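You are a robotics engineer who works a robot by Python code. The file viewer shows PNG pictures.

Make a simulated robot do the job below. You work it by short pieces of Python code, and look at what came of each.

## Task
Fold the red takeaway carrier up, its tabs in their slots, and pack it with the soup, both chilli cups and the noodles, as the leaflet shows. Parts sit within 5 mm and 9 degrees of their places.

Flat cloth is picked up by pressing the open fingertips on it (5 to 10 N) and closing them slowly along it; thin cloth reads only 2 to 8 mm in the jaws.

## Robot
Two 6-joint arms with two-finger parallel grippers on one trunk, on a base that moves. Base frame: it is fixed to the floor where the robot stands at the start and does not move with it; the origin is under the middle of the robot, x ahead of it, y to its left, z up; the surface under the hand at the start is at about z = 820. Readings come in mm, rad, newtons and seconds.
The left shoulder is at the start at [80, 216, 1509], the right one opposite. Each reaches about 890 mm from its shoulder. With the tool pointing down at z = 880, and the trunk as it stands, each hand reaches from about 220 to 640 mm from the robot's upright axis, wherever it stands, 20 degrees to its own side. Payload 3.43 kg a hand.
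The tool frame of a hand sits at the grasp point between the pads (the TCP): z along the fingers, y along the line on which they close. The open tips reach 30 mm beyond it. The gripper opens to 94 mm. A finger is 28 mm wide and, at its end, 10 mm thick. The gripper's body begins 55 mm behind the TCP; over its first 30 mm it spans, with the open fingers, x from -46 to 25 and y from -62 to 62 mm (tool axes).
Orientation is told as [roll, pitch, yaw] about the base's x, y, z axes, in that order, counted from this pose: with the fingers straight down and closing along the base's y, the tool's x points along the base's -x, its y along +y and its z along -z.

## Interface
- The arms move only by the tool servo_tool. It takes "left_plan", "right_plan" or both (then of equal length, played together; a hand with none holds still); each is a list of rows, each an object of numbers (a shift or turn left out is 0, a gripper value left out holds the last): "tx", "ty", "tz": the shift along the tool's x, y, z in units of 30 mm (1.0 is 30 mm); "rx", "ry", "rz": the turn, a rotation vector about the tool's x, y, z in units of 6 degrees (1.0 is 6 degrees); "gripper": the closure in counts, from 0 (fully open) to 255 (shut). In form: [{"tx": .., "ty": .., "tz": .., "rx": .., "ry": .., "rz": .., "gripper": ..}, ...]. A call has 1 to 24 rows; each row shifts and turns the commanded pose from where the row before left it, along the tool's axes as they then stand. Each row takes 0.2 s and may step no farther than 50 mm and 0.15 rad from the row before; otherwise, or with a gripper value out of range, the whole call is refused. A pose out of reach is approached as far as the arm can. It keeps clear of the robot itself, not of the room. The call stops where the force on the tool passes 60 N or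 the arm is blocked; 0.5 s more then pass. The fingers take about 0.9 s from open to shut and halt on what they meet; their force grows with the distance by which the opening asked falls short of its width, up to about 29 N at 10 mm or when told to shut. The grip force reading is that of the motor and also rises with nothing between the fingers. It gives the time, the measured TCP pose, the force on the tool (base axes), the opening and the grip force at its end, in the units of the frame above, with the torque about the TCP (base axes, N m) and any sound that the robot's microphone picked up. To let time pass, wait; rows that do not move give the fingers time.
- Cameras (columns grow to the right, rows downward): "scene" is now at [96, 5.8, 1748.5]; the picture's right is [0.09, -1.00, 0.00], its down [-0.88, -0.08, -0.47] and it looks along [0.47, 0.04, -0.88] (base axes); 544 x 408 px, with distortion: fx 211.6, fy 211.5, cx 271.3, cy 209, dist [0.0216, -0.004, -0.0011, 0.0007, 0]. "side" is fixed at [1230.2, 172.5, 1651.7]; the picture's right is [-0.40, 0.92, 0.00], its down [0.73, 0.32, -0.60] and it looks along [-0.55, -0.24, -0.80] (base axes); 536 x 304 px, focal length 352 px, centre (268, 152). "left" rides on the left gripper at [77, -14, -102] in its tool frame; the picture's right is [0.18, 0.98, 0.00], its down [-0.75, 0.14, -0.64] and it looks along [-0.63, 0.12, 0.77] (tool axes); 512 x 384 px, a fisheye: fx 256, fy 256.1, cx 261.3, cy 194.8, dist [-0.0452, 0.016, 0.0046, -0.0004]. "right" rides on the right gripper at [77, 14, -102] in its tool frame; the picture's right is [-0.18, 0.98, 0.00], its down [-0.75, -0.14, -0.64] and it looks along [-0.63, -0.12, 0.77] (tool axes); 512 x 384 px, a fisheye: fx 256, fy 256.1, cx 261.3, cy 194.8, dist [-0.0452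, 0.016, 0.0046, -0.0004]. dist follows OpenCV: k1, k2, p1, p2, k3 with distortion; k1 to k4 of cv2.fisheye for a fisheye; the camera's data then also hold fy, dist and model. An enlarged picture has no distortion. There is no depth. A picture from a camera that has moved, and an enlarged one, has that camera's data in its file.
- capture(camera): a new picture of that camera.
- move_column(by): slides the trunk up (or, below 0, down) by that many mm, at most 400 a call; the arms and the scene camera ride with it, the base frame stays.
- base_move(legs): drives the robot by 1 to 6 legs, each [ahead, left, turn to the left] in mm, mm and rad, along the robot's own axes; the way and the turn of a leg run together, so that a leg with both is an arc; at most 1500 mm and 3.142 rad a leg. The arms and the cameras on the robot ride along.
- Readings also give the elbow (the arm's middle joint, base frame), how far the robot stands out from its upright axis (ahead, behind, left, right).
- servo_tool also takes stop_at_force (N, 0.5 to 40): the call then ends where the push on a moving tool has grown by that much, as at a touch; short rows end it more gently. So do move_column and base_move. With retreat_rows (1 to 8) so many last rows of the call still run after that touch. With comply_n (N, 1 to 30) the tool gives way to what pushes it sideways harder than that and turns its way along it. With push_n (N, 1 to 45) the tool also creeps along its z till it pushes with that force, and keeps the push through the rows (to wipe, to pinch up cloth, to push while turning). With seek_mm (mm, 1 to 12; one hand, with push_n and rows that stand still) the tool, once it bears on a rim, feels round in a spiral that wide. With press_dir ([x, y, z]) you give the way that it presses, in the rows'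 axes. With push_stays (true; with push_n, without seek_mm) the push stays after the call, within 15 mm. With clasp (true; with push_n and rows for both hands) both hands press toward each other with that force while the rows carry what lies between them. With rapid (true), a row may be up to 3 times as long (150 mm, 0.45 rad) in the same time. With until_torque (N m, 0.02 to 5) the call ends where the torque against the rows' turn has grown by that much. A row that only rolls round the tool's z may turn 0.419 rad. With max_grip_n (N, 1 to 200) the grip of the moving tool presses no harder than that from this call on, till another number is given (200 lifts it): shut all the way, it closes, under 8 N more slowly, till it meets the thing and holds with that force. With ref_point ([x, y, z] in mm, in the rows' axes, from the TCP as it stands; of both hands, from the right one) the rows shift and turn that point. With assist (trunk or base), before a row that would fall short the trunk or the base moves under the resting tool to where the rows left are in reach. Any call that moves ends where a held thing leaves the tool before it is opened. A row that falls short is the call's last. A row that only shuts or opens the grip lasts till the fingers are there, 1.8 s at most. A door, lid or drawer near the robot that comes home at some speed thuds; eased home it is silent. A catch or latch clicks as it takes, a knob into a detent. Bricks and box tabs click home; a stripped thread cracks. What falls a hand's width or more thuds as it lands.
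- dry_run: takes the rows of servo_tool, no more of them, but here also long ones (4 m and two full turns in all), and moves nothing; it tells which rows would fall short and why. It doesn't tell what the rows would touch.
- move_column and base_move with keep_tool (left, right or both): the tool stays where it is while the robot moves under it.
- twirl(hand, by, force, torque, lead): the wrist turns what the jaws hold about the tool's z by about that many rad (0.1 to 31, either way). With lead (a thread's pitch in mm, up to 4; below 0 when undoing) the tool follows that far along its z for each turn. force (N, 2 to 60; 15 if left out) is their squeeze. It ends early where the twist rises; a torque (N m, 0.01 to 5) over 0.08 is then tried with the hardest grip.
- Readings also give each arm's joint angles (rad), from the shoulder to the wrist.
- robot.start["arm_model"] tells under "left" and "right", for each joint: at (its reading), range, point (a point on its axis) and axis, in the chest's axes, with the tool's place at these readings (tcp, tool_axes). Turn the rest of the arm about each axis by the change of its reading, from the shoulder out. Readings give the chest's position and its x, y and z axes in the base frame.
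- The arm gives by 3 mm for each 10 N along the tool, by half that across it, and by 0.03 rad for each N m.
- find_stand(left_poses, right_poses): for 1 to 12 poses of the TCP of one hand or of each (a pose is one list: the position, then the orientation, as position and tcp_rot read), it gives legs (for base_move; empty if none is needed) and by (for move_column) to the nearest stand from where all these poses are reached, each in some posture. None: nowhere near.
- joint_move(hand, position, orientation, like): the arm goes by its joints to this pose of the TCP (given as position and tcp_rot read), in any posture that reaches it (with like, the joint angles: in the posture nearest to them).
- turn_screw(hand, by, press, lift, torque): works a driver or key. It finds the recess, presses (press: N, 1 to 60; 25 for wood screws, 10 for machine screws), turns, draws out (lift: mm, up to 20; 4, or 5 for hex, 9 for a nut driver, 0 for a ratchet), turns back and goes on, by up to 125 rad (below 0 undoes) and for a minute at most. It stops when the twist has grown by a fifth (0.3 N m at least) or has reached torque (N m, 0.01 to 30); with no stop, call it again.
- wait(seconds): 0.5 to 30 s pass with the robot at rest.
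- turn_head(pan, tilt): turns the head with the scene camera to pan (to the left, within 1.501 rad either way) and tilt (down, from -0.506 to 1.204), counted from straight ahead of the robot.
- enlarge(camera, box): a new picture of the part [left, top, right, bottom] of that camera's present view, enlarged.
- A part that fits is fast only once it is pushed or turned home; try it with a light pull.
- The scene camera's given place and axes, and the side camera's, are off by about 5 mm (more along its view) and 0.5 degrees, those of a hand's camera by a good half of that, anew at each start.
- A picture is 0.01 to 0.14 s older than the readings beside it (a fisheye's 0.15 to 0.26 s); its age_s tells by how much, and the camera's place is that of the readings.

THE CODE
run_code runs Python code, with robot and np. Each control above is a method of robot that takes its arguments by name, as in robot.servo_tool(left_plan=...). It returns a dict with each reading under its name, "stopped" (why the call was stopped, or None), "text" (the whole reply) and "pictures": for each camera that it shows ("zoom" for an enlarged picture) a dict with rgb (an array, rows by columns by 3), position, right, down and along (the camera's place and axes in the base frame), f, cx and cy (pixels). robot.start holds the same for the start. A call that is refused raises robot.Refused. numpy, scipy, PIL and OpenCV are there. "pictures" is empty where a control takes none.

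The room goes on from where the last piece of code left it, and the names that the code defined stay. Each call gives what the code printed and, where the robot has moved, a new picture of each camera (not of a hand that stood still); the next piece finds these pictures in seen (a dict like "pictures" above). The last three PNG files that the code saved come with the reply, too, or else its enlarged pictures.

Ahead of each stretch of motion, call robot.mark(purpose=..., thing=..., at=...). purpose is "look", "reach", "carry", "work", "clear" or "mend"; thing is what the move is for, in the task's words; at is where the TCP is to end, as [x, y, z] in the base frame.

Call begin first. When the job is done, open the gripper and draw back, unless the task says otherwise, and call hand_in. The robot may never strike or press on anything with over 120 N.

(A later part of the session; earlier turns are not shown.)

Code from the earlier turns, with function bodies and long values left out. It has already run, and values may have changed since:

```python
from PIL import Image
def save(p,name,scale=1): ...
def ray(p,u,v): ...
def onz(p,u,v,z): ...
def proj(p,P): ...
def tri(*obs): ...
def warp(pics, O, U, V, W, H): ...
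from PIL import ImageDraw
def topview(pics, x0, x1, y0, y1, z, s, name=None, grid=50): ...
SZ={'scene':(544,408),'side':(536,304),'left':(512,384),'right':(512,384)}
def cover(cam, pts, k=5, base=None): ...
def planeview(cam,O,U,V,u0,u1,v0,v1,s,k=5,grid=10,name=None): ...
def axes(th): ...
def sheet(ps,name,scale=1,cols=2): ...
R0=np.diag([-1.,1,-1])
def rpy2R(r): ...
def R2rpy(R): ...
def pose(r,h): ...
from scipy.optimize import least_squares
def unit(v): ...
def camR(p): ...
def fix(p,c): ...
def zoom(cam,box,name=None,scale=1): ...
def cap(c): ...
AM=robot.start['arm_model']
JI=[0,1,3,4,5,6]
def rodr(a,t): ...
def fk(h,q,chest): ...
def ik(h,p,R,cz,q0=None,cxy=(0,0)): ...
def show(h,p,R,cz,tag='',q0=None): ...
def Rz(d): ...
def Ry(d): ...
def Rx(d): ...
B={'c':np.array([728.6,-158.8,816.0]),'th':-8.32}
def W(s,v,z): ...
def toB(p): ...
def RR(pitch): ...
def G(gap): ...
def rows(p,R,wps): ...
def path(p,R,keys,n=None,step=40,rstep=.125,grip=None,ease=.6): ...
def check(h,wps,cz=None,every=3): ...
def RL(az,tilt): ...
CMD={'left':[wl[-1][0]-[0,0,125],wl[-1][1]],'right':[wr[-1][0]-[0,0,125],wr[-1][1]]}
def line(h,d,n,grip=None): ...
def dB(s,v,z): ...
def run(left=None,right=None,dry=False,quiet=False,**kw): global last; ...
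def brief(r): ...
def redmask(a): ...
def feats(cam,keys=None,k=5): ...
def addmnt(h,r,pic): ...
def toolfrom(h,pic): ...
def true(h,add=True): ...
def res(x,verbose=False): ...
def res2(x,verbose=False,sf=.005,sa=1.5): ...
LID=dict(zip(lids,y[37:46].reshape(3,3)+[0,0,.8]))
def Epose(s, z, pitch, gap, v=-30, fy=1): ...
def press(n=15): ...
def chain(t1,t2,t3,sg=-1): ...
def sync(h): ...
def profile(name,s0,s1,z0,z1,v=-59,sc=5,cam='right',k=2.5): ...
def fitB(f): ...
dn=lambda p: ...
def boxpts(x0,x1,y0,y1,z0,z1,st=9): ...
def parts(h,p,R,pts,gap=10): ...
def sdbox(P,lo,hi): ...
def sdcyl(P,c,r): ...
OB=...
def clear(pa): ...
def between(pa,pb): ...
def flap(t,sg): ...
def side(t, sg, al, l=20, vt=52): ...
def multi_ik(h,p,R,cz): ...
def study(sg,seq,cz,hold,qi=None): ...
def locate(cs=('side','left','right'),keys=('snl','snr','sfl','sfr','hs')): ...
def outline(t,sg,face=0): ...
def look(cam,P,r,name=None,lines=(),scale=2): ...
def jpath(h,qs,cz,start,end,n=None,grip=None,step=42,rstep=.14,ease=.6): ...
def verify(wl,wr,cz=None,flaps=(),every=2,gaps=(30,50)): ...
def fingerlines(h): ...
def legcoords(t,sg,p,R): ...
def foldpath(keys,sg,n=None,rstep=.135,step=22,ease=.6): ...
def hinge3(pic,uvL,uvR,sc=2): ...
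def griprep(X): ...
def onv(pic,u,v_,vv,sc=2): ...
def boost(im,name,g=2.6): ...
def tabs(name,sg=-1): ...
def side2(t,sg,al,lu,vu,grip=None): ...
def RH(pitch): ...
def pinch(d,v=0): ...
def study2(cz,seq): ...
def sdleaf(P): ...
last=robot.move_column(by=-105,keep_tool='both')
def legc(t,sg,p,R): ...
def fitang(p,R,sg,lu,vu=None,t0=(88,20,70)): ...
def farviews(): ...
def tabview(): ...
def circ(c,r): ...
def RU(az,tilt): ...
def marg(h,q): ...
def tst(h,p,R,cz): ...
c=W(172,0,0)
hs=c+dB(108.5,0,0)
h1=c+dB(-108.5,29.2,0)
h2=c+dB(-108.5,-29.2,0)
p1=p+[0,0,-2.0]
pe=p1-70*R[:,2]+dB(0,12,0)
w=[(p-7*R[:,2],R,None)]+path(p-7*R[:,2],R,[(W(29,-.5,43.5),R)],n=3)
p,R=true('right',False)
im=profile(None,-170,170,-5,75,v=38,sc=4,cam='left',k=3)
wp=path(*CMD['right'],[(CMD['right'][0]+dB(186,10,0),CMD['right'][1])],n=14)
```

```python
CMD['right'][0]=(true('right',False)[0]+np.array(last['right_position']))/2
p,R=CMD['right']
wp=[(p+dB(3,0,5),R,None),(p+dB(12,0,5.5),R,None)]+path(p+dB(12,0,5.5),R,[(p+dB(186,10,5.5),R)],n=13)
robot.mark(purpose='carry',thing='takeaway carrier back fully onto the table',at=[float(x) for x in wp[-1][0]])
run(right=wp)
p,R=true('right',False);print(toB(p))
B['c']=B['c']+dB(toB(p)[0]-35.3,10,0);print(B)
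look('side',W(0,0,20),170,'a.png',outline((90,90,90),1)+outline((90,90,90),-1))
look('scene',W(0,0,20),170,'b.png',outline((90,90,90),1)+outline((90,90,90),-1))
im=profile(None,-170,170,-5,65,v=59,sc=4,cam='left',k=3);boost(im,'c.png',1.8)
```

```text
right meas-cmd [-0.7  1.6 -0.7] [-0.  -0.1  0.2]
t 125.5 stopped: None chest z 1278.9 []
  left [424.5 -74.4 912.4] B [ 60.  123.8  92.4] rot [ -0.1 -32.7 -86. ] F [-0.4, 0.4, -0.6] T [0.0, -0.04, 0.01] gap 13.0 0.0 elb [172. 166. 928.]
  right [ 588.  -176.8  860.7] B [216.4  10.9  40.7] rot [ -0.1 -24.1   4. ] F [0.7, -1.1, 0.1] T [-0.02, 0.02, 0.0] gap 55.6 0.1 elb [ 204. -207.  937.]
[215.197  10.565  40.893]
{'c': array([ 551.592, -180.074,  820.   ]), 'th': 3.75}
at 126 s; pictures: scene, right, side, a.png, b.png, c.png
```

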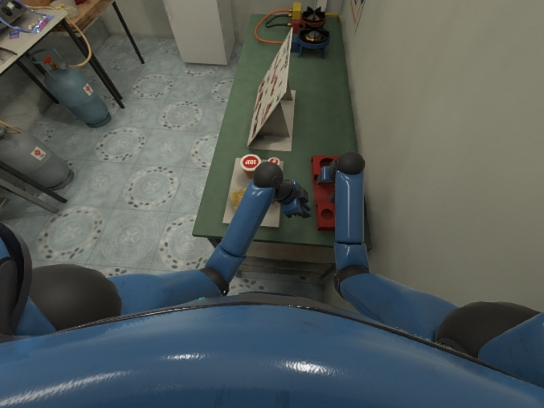

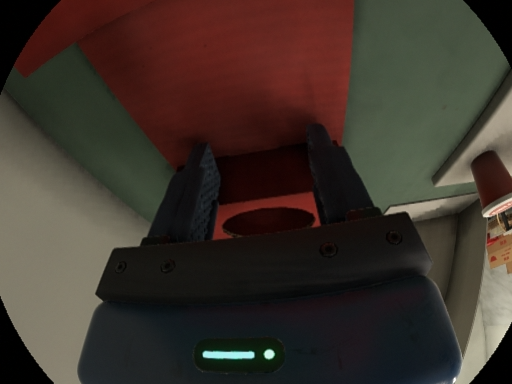

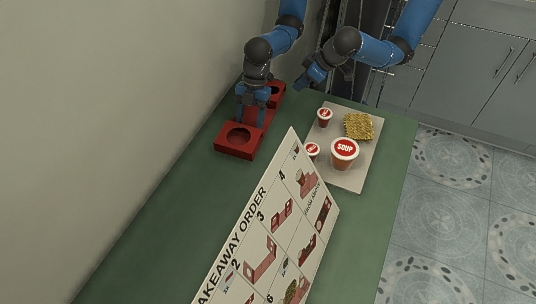

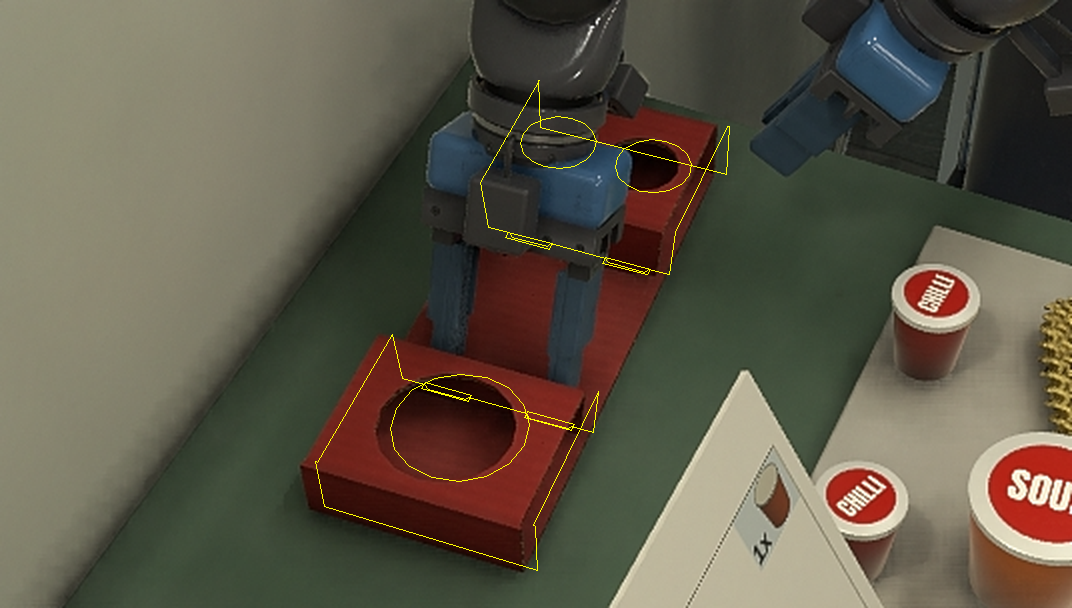

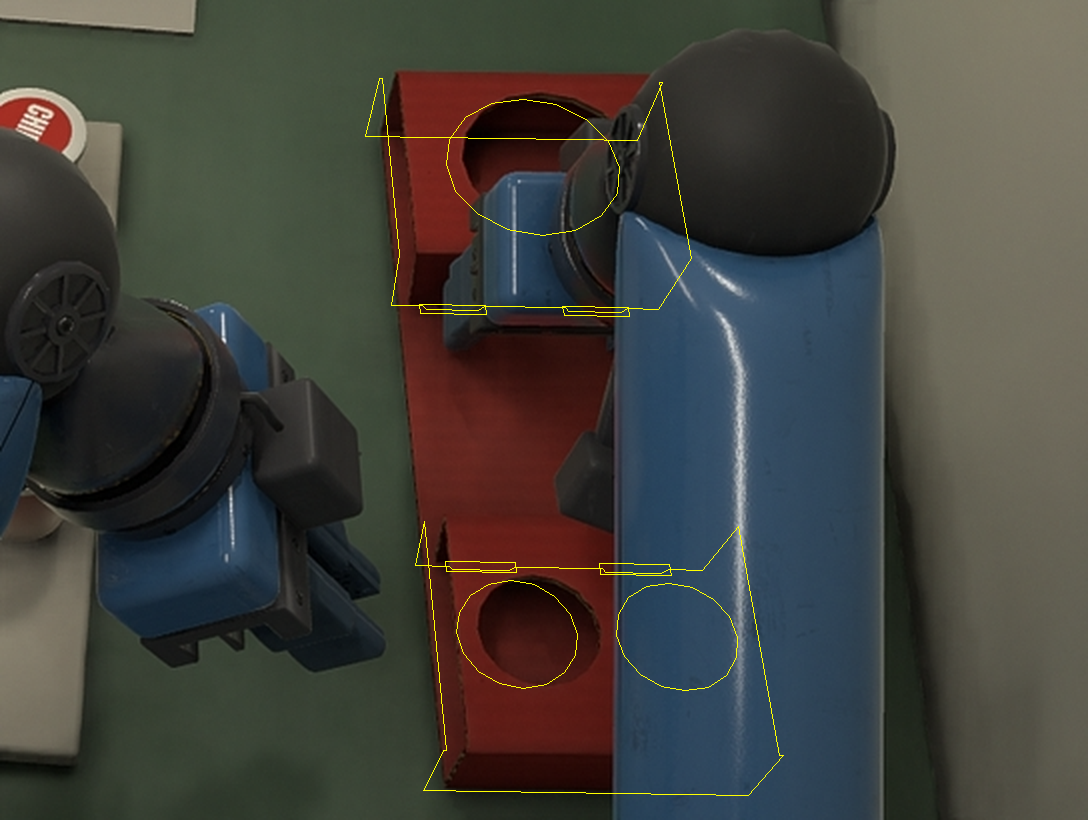

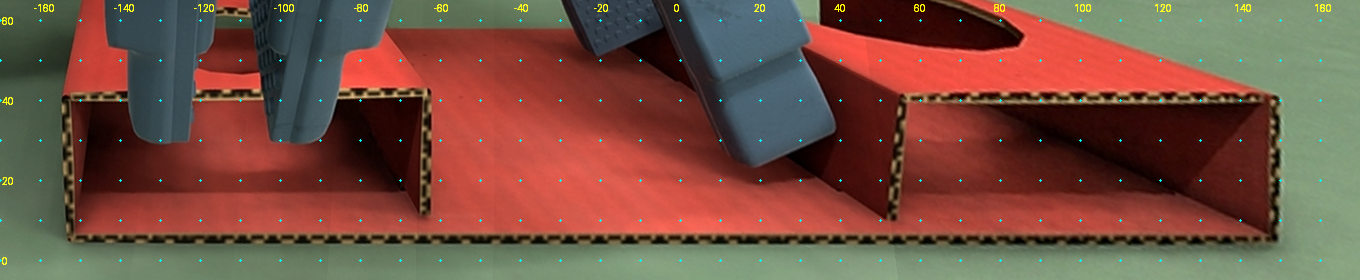

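```python
B['c']=B['c']+dB(2,-8.5,0)
im=profile(None,30,170,-5,65,v=59,sc=8,cam='left',k=5);boost(im,'a.png',1.8)
im,raw=planeview('right',W(0,0,2.7),dB(0,1,0),dB(1,0,0),-38,48,45,80,12,k=6,grid=5);boost(im,'b.png',2.5)
p_=look('left',W(61,30,15),45);boost(Image.fromarray(np.array(p_['rgb']).astype(np.uint8)).resize((1024,1024),Image.LANCZOS).rotate(180),'c.png',2)
```

```text
at 126 s; pictures: a.png, b.png, c.png
```

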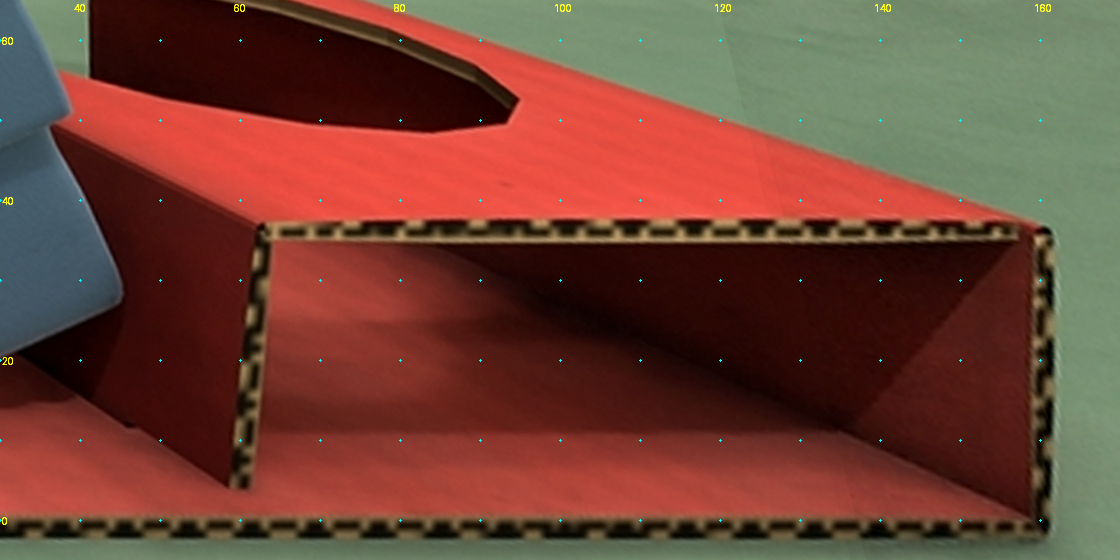

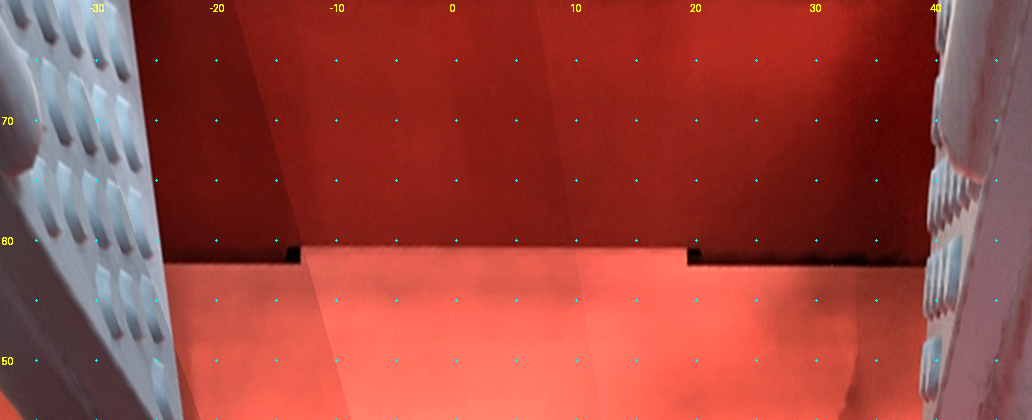

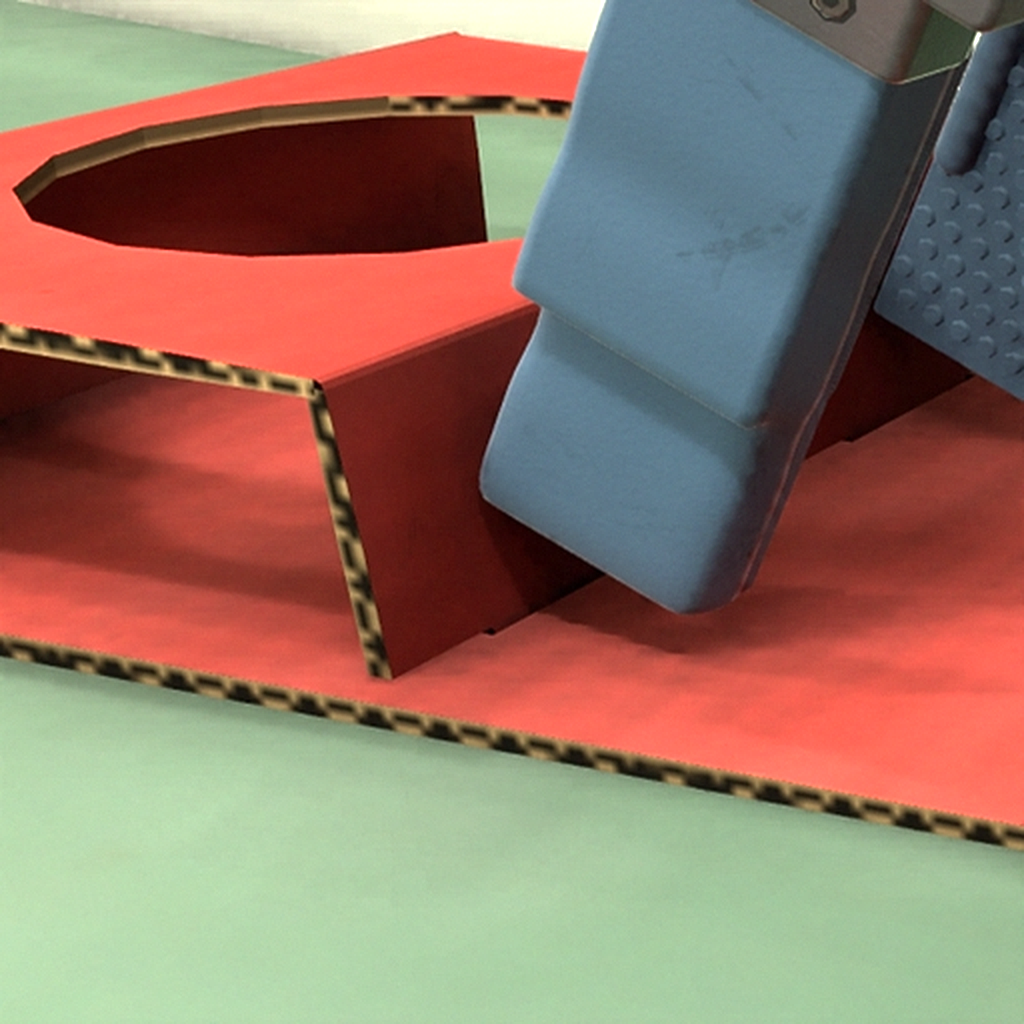

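```python
p,R=CMD['right']
robot.mark(purpose='clear',thing='takeaway carrier',at=[float(x) for x in p+dB(-10,0,108)])
run(right=line('right',dB(-10,0,8),2),quiet=True)
last=robot.move_column(by=100);brief(last)
for h in CMD:
    pt,Rt=true(h,False);print(h,pt-CMD[h][0],np.array(last[h+'_position'])-CMD[h][0]);CMD[h][0]=(pt+np.array(last[h+'_position']))/2
Rs=RU(24,22);gs=np.array(LID['soup'])-[0,0,2]-10*Rs[:,2];pre=gs-58*Rs[:,2]
wl=path(*CMD['left'],[([440,130,1015],RU(-55,30)),([420,340,1000],RU(-20,25))],n=12)
wl=wl+[wl[-1]]*2
wr=path(*CMD['right'],[(CMD['right'][0]+[0,25,6],CMD['right'][1]),(pre+[0,-70,22],RU(20,22)),(pre,Rs)],n=13,grip=0)
wr=[(*CMD['right'],None)]+wr
verify(wl,wr,every=1,gaps=(13,94));run(left=wl,right=wr,dry=True)
```

```text
t 128.0 stopped: None chest z 1379.2 []
  left [ 424.4  -75.5 1011.6] B [-122.1  121.2  191.6] rot [ -0.1 -32.7 -86. ] F [0.8, -0.2, 0.1] T [0.0, 0.0, 0.02] gap 13.0 0.0 elb [ 170.  168. 1028.]
  right [ 576.8 -178.9  968.4] B [ 23.2   8.  148.4] rot [ -0.1 -24.    4. ] F [-0.4, -0.5, 0.1] T [0.03, -0.01, -0.01] gap 55.6 0.0 elb [ 200. -207. 1036.]
left [ 1.413 -2.631 95.946] [ 0.902 -2.891 96.493]
right [ -0.98    0.049 100.141] [-1.882  0.132 99.035]
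0  l e0 [-0.44  0.15  2.05  0.49 -1.84 -0.78] [ 428.  -53. 1012.] (120, 'fing', 'cN') r e0 [-0.08  0.23  1.84 -0.   -1.66  0.01] [ 577. -179.  969.] (56, 'upper', 'wall') (77, 'fing', 'cam')
1  l e0 [-0.36  0.11  2.11  0.48 -1.86 -0.76] [ 433.  -16. 1014.] (104, 'fing', 'cN') r e0 [-0.11  0.24  1.84 -0.02 -1.67  0.04] [ 577. -165.  973.] (57, 'upper', 'wall') (98, 'fing', 'cam')
2  l e0 [-0.28  0.07  2.17  0.47 -1.87 -0.74] [ 436.   21. 1014.] (99, 'fing', 'cN') r e0 [-0.16  0.25  1.84 -0.03 -1.68  0.07] [ 577. -141.  976.] (59, 'upper', 'wall') (109, 'fing', 'body')
3  l e0 [-0.19  0.04  2.21  0.46 -1.89 -0.73] [ 438.   59. 1015.] (102, 'fing', 'cN') r e0 [-0.21  0.27  1.82 -0.04 -1.68  0.08] [ 579. -117.  978.] (60, 'upper', 'wall') (121, 'fing', 'body')
4  l e0 [-0.1   0.01  2.25  0.46 -1.9  -0.73] [ 440.   96. 1015.] (115, 'fing', 'cN') r e0 [-0.26  0.29  1.79 -0.04 -1.68  0.09] [581. -93. 980.] (62, 'upper', 'wall') (135, 'fing', 'body')
5  l e0 [ 0.   -0.01  2.28  0.45 -1.91 -0.72] [ 440.  133. 1015.] (124, 'fing', 'nood') r e0 [-0.3   0.32  1.76 -0.05 -1.68  0.1 ] [583. -69. 982.] (65, 'upper', 'wall') (148, 'fing', 'body')
6  l e0 [ 0.1  -0.02  2.3   0.44 -1.93 -0.72] [ 439.  170. 1014.] (123, 'fing', 'nood') r e0 [-0.34  0.35  1.72 -0.05 -1.68  0.11] [586. -44. 983.] (67, 'upper', 'wall') (160, 'fing', 'body')
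7  l e0 [ 0.2  -0.03  2.3   0.42 -1.94 -0.71] [ 437.  207. 1013.] (122, 'fing', 'nood') r e0 [-0.39  0.38  1.68 -0.05 -1.67  0.11] [589. -20. 984.] (70, 'upper', 'wall') (174, 'fing', 'body')
8  l e0 [ 0.29 -0.03  2.3   0.41 -1.94 -0.71] [ 434.  244. 1010.] (125, 'fing', 'nood') r e0 [-0.42  0.41  1.63 -0.05 -1.66  0.12] [591.   4. 985.] (61, 'fing', 'soup') (189, 'fing', 'body')
9  l e0 [ 0.39 -0.03  2.3   0.39 -1.94 -0.71] [ 429.  281. 1006.] (138, 'fing', 'nood') r e0 [-0.46  0.44  1.58 -0.05 -1.65  0.12] [592.  28. 985.] (54, 'fing', 'soup') (205, 'body', 'body')
10  l e0 [ 0.48 -0.03  2.28  0.37 -1.94 -0.71] [ 424.  318. 1003.] (158, 'fing', 'nood') r e0 [-0.5   0.47  1.53 -0.05 -1.63  0.13] [592.  51. 985.] (50, 'fing', 'soup') (215, 'body', 'body')
11  l e0 [ 0.54 -0.02  2.26  0.36 -1.94 -0.7 ] [ 420.  340. 1000.] (173, 'fing', 'nood') r e0 [-0.53  0.5   1.47 -0.06 -1.59  0.14] [592.  74. 979.] (43, 'fing', 'soup') (214, 'body', 'body')
12  l e0 [ 0.54 -0.02  2.26  0.36 -1.94 -0.7 ] [ 420.  340. 1000.] (173, 'fing', 'nood') r e0 [-0.57  0.52  1.4  -0.06 -1.54  0.15] [592.  97. 969.] (35, 'fing', 'soup') (196, 'body', 'body')
13  l e0 [ 0.54 -0.02  2.26  0.36 -1.94 -0.7 ] [ 420.  340. 1000.] (173, 'fing', 'nood') r e0 [-0.59  0.54  1.35 -0.06 -1.51  0.16] [592. 111. 963.] (32, 'fing', 'soup') (186, 'body', 'body')
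every row is in reach
at 128 s; pictures: scene, right, left, side
```

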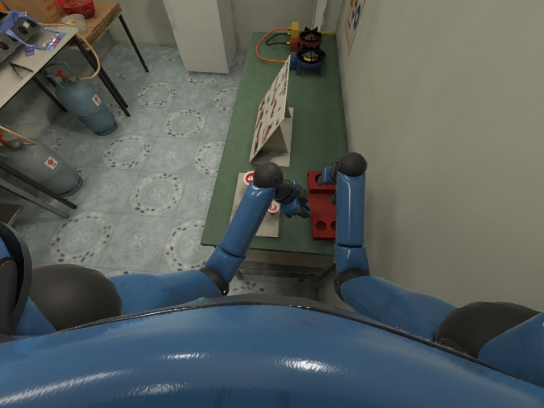

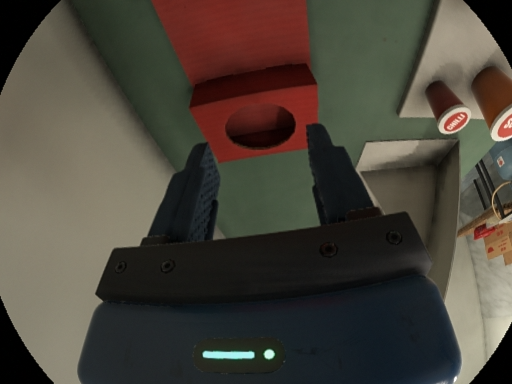

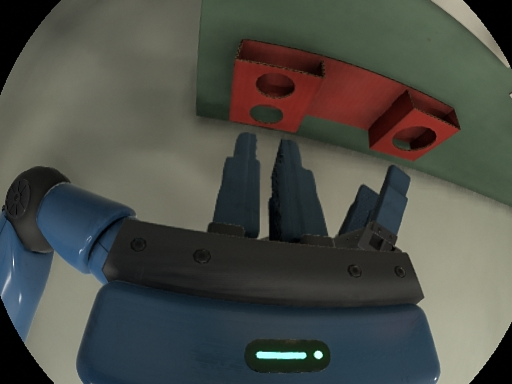

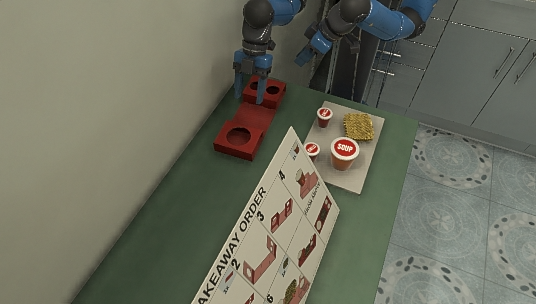

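```python
from scipy.ndimage import map_coordinates,gaussian_filter
def fitcirc(cam,C,r,win=5,sc=6,k=5,sign=0,keep=None):
    m=r+win+5
    im,raw=planeview(cam,C,[1,0,0],[0,1,0],-m,m,-m,m,sc,k=k)
    g=gaussian_filter(raw.astype(float),(1,1,0));c=np.zeros(2);rr=r
    for wn in(win,2):
        pts=[]
        for a in np.linspace(0,2*np.pi,90,endpoint=False):
            rs=np.arange(rr-wn,rr+wn,.1);X=c[0]+rs*np.cos(a);Y=c[1]+rs*np.sin(a)
            v=np.stack([map_coordinates(g[...,j],[(m-Y)*sc,(X+m)*sc],order=1) for j in range(3)],1);d=np.diff(v,axis=0)
            d=np.abs(d).sum(1) if not sign else sign*d.sum(1);i=d.argmax()
            if d[i]>1:pts.append([X[i]+.05*np.cos(a),Y[i]+.05*np.sin(a)])
        pts=np.array(pts);s=least_squares(lambda x:np.linalg.norm(pts-x[:2],axis=1)-x[2],[*c,rr],loss='cauchy',f_scale=.4);c=s.x[:2];rr=s.x[2]
    if keep is not None:
        d=ImageDraw.Draw(im);d.ellipse([(c[0]-rr+m)*sc,(m-c[1]-rr)*sc,(c[0]+rr+m)*sc,(m-c[1]+rr)*sc],outline='yellow');keep.append(im.resize((300,300)))
    return np.array(C)+[*c,0],round(float(rr),1),int((np.abs(s.fun)<.5).sum())
HO={'hs':(108.5,0,35.7),'hl':(-108.5,29.2,21.8),'hr':(-108.5,-29.2,21.8)}
B['c']=B['c']+dB(0,1.5,0)
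def holes(cams,keys=HO,name='a.png'):
    out={};rowsi=[]
    for cam in cams:
        kp=[]
        for n in keys:
            s,v,r=HO[n];uv=proj(cap(cam),W(s,v,40.2))[0]
            if not(10<uv[0]<SZ[cam][0]-10 and 10<uv[1]<SZ[cam][1]-10):kp.append(Image.new('RGB',(300,300)));continue
            c,rr,ni=fitcirc(cam,W(s,v,40.2),r,keep=kp);out[cam,n]=c;print(cam,n,c.round(1),(toB(c)-[s,v,40.2]).round(1),rr,ni)
        rowsi.append(np.vstack([np.array(i) for i in kp]))
    Image.fromarray(np.hstack(rowsi)).save(name);return out
HM=holes(('side','scene','left','right'))
```

```text
side hs [ 664.6 -178.8  860.2] [2.3 0.9 0. ] 36.0 72
side hl [ 444.  -164.6  860.2] [0.1 0.3 0. ] 21.9 66
side hr [ 447.8 -221.8  860.2] [0.2 1.3 0. ] 22.5 35
scene hs [ 662.5 -179.4  860.2] [0.3 0.4 0. ] 36.1 51
scene hl [ 442.9 -165.4  860.2] [-1.  -0.5  0. ] 22.3 84
scene hr [ 446.8 -223.8  860.2] [-1.  -0.6  0. ] 22.4 47
left hs [ 659.8 -179.4  860.2] [-2.5  0.6  0. ] 35.6 78
left hl [ 442.1 -165.6  860.2] [-1.8 -0.6  0. ] 21.1 58
left hr [ 446.5 -224.6  860.2] [-1.3 -1.4  0. ] 22.1 73
right hs [ 662.8 -178.9  860.2] [0.5 0.9 0. ] 36.2 82
at 128 s; pictures: a.png
```

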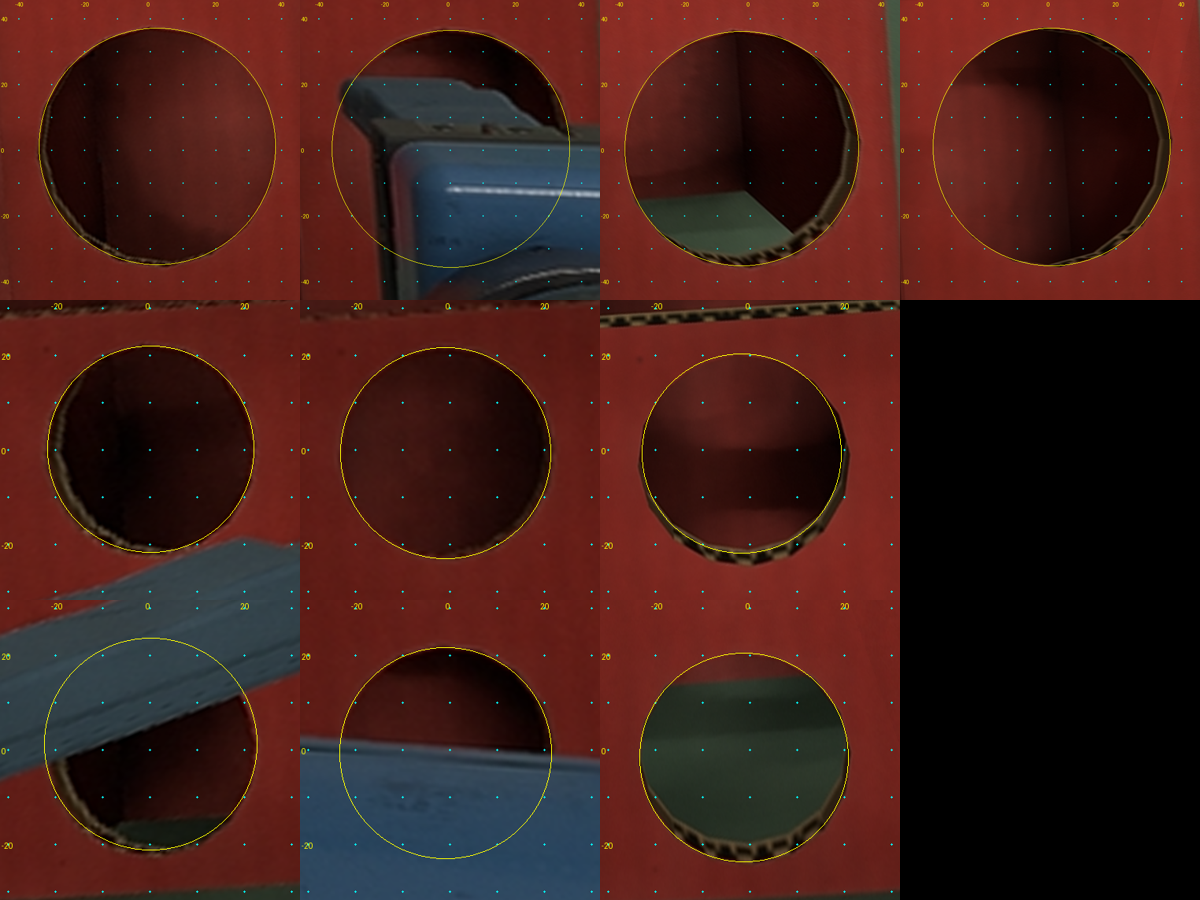

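```python
B['th']=4.0
robot.mark(purpose='reach',thing='soup',at=[float(x) for x in gs])
run(left=wl,right=wr)
p,R=true('right',False);print(p-CMD['right'][0])
kp=[]
for cam in('right','side'):
    print(cam,fitcirc(cam,LID['soup'],28.5,win=4,keep=kp,sign=1))
print('cF',fitcirc('right',LID['cF'],17,win=4,keep=kp,sign=1),LID)
Image.fromarray(np.hstack([np.array(i) for i in kp])).save('a.png')
look('side',np.array(LID['soup'])+[0,0,10],110,'b.png',[circ(LID['soup'],38.5)]+fingerlines('right'))
```

```text
left meas-cmd [-3.3  0.   2.3] [-0.   0.1 -0.1]
right meas-cmd [0.4 1.3 1.7] [-0.1 -0.1  0.2]
t 131.8 stopped: None chest z 1379.2 []
  left [ 416.7  340.  1002.3] B [-100.3  535.2  182.3] rot [ -0.1 -24.9 -20.1] F [0.3, 0.1, 0.9] T [0.01, -0.01, 0.02] gap 13.0 0.1 elb [ 103.  232. 1013.]
  right [592.6 112.2 965.1] B [ 59.3 295.7 145.1] rot [ -0.1 -22.1  24.2] F [0.3, -0.6, 0.0] T [-0.04, -0.03, 0.02] gap 93.4 0.0 elb [ 261.  -92. 1088.]
[-0.631  1.203  1.692]
right (array([613.528, 120.632, 902.392]), 29.8, 90)
side (array([614.931, 121.455, 902.392]), 29.6, 90)
cF (array([637.328,  35.559, 884.489]), 17.2, 90) {'soup': array([615.442, 121.264, 902.392]), 'cF': array([639.422,  36.207, 884.489]), 'cN': array([495.626,  27.179, 884.327])}
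at 132 s; pictures: scene, right, left, side, a.png, b.png
```

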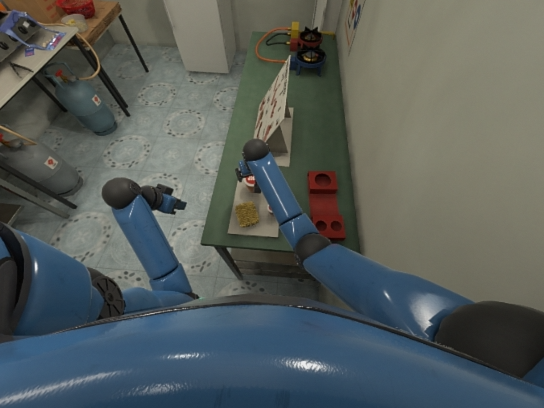

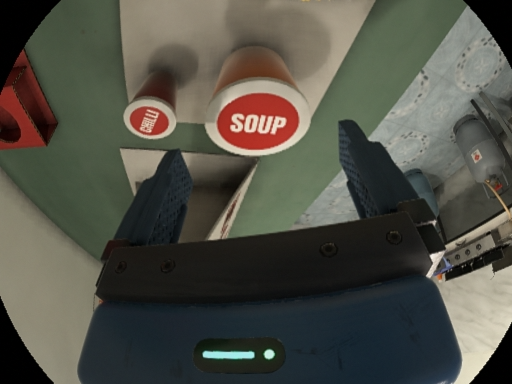

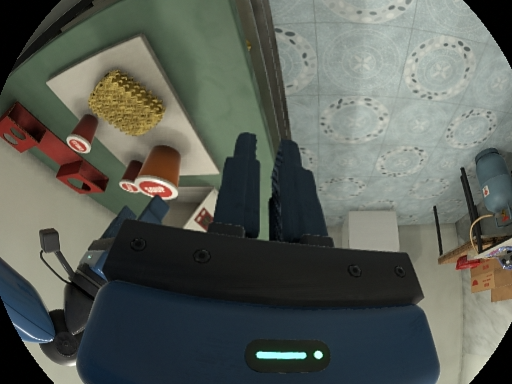

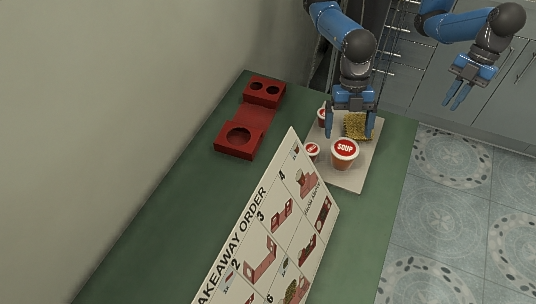

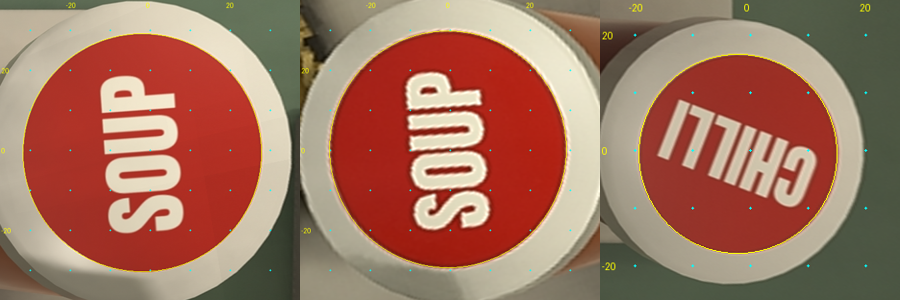

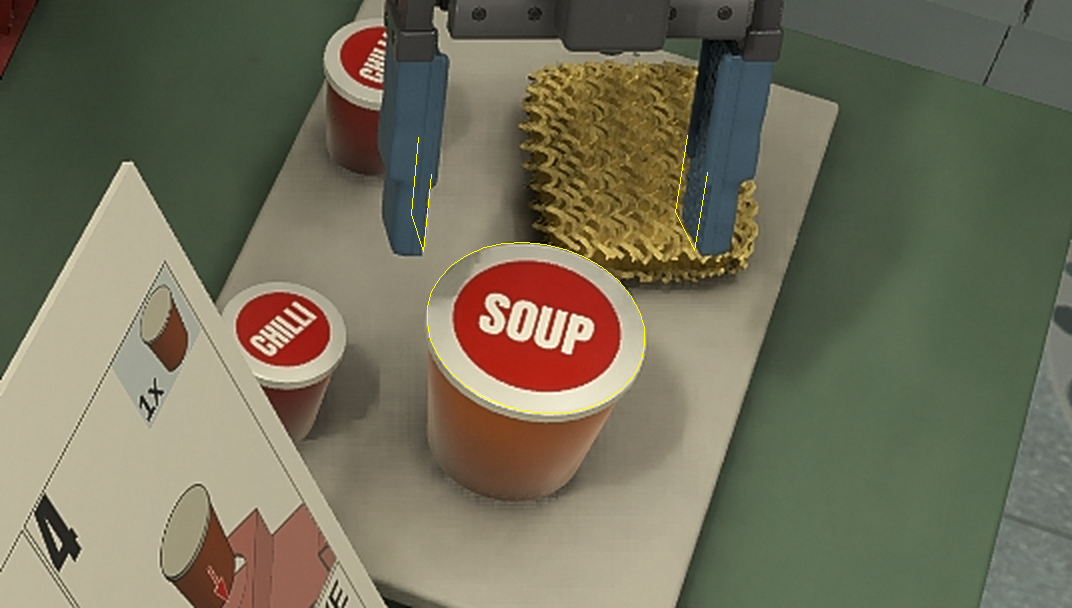

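```python
LID['soup']=np.array([614.3,121.0,902.2]);LID['cF']=np.array([638.2,35.8,884.3])
def offs(h='right'):
    return (true(h,False)[0]+np.array(last[h+'_position']))/2-CMD[h][0]
off=offs()
gs=LID['soup']-[0,0,2]-11*Rs[:,2]-off
w=path(*CMD['right'],[(gs,Rs)],n=5,grip=G(90))
run(right=w+[(gs,Rs,G(90)),(gs,Rs,255)],max_grip_n=13)
p,R=true('right',False);print(p-CMD['right'][0],R.T@(LID['soup']-p))
look('side',np.array(LID['soup'])+[0,0,-10],90,'a.png',[circ(LID['soup'],38.5)]+fingerlines('right'))
look('left',np.array(LID['soup'])+[0,0,-10],90,'b.png',[circ(LID['soup'],38.5)]+fingerlines('right'))
```

```text
right meas-cmd [-1.5  0.8  1.5] [ 0.3 -0.1  0.3]
t 134.1 stopped: None chest z 1379.2 []
  left [ 416.8  339.8 1002.3] B [-100.2  535.   182.3] rot [ -0.1 -24.9 -20.1] F [-0.4, 0.5, 0.7] T [0.0, 0.0, 0.02] gap 13.0 0.2 elb [ 103.  232. 1013.]
  right [609.1 118.9 910.2] B [ 76.3 301.2  90.2] rot [  0.2 -22.2  24.2] F [0.0, -0.2, -0.7] T [0.03, 0.04, 0.03] gap 76.5 11.5 elb [ 271.  -89. 1095.]
[-1.915  0.643  0.449] [-2.976 -0.241  8.719]
at 134 s; pictures: scene, right, side, a.png, b.png
```

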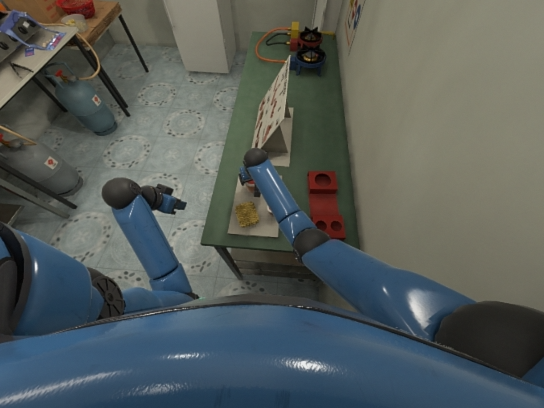

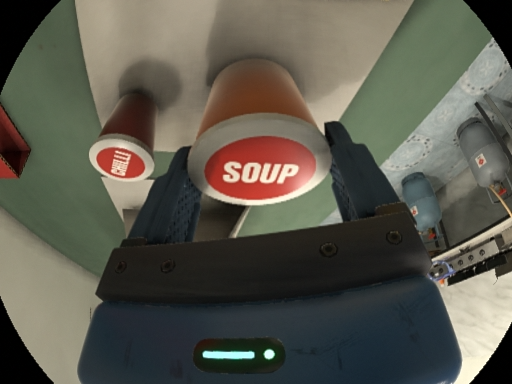

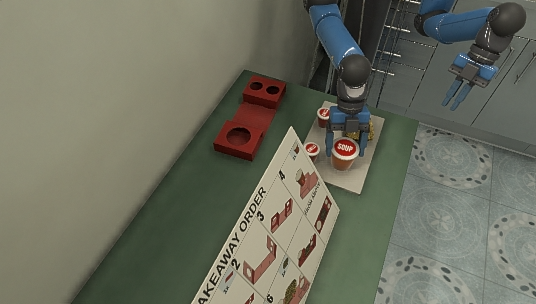

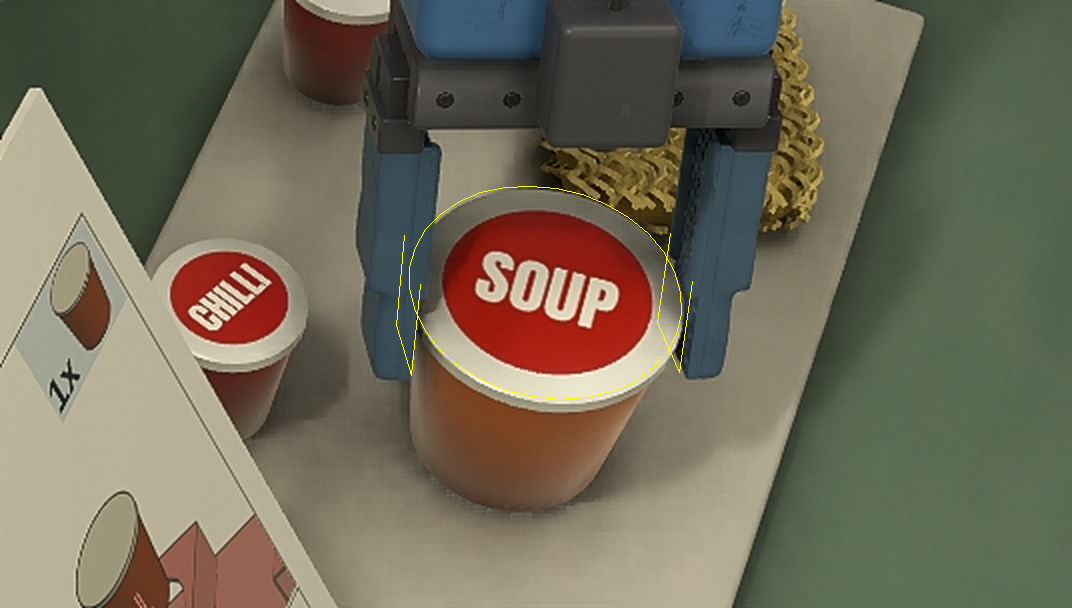

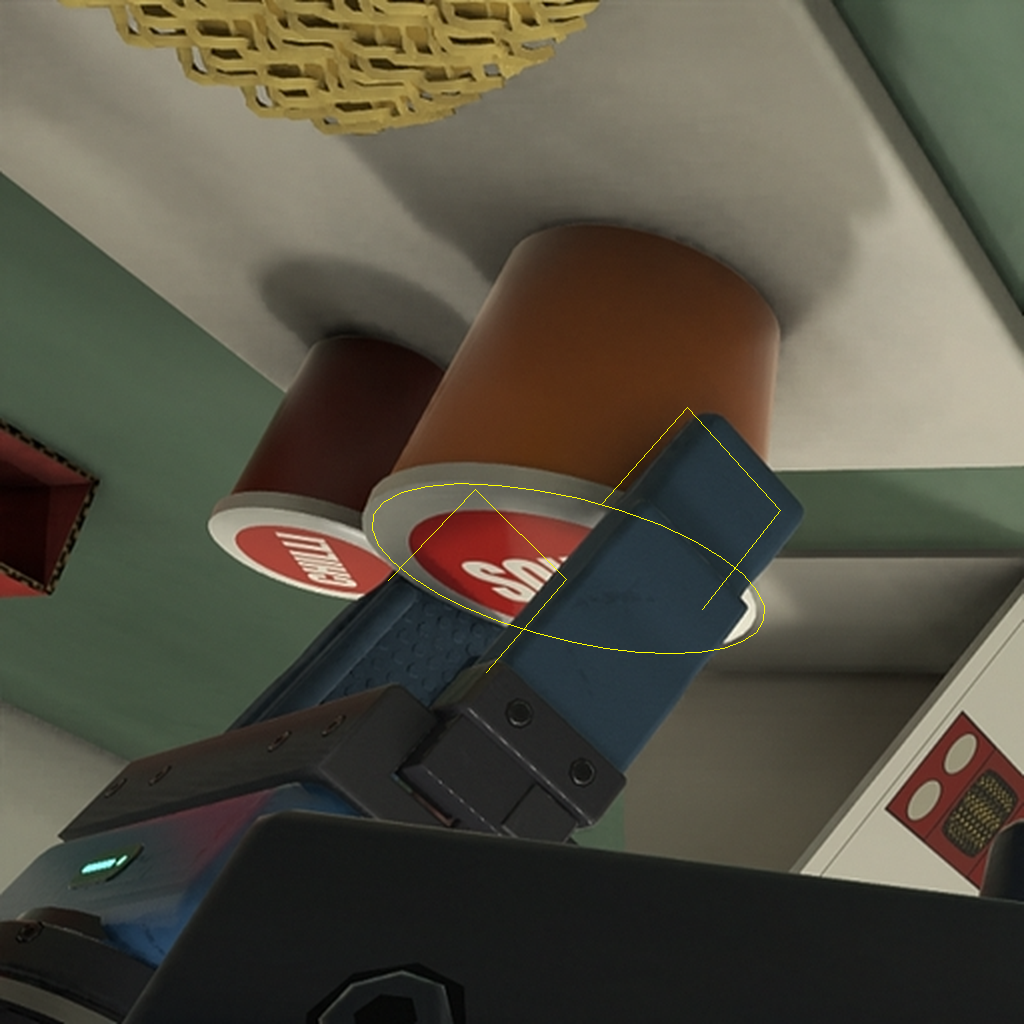

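```python
p,R=CMD['right'];inh=R.T@(LID['soup']-(p+offs()));print(inh)
HS=np.array([662.8,-179.0,860.2]);Rp=RU(8,22)
tgt=np.array([HS[0],HS[1],872+73.7])-Rp@inh
w=path(p,R,[(p+[0,0,45],R),(p+[5,-35,86],RU(22,22)),(tgt+[-10,70,42],RU(11,22)),(tgt+[0,0,18],Rp),(tgt,Rp)],n=20,ease=.45)
OB.pop('soup',None)
verify(None,w,every=4,gaps=(13,77))
robot.mark(purpose='carry',thing='soup',at=[float(x) for x in tgt-[0,0,49]])
run(right=w+[w[-1]]*2);print(last['right_mean force'])
p,R=true('right',False);lid=p+R@inh;print('lid',lid,p-CMD['right'][0])
kp=[]
for cam in('right','side'):print(cam,fitcirc(cam,lid,29.7,win=4,keep=kp,sign=1))
L=[circ(lid,38.5),circ(lid-[0,0,73.7],29),circ(HS,36)]
look('side',HS+[0,0,30],100,'a.png',L)
look('right',HS+[0,0,20],90,'b.png',L)
look('left',HS+[0,0,30],90,'c.png',L)
```

```text
[-2.587 -0.19   9.119]
0  r e0 [-0.58  0.59  1.13 -0.06 -1.34  0.16] [611. 118. 919.] (15, 'fing', 'cF') (199, 'fing', 'body')
4  r e0 [-0.54  0.59  1.37 -0.05 -1.58  0.14] [615.  90. 993.] (76, 'fing', 'cF') (224, 'body', 'body')
8  r e0 [-0.41  0.53  1.48 -0.04 -1.62  0.09] [626.  16. 995.] (76, 'upper', 'wall') (287, 'body', 'body')
12  r e0 [-0.26  0.49  1.55 -0.01 -1.65  0.02] [641. -70. 995.] (67, 'upper', 'wall') (308, 'upper', 'upper')
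16  r e0 [-0.09  0.47  1.54  0.03 -1.63 -0.07] [ 654. -159.  986.] (59, 'upper', 'wall') (319, 'upper', 'upper')
19  r e0 [-0.05  0.45  1.47  0.03 -1.54 -0.08] [ 657. -180.  953.] (57, 'upper', 'wall') (321, 'upper', 'upper')
right meas-cmd [-0.6  1.4 -1. ] [0.2 0.  0.5]
t 138.8 stopped: None chest z 1379.2 []
  left [ 416.8  339.7 1002.3] B [-100.2  534.9  182.3] rot [ -0.1 -24.9 -20.1] F [0.4, 0.8, -0.4] T [0.02, -0.02, -0.01] gap 13.0 0.1 elb [ 103.  232. 1013.]
  right [ 656.4 -178.2  952.2] B [102.7   1.6 132.2] rot [  0.2 -22.    8.4] F [0.5, -0.6, -2.4] T [0.03, 0.07, 0.03] gap 76.5 11.5 elb [ 269. -207. 1066.]
[0.2, 0.23, -2.2]
lid [ 661.909 -177.612  945.408] [-0.878  1.304 -0.29 ]
right (array([ 660.185, -177.732,  945.408]), 29.8, 90)
side (array([ 662.257, -178.816,  945.408]), 29.6, 90)
at 139 s; pictures: scene, right, side, a.png, b.png, c.png
```

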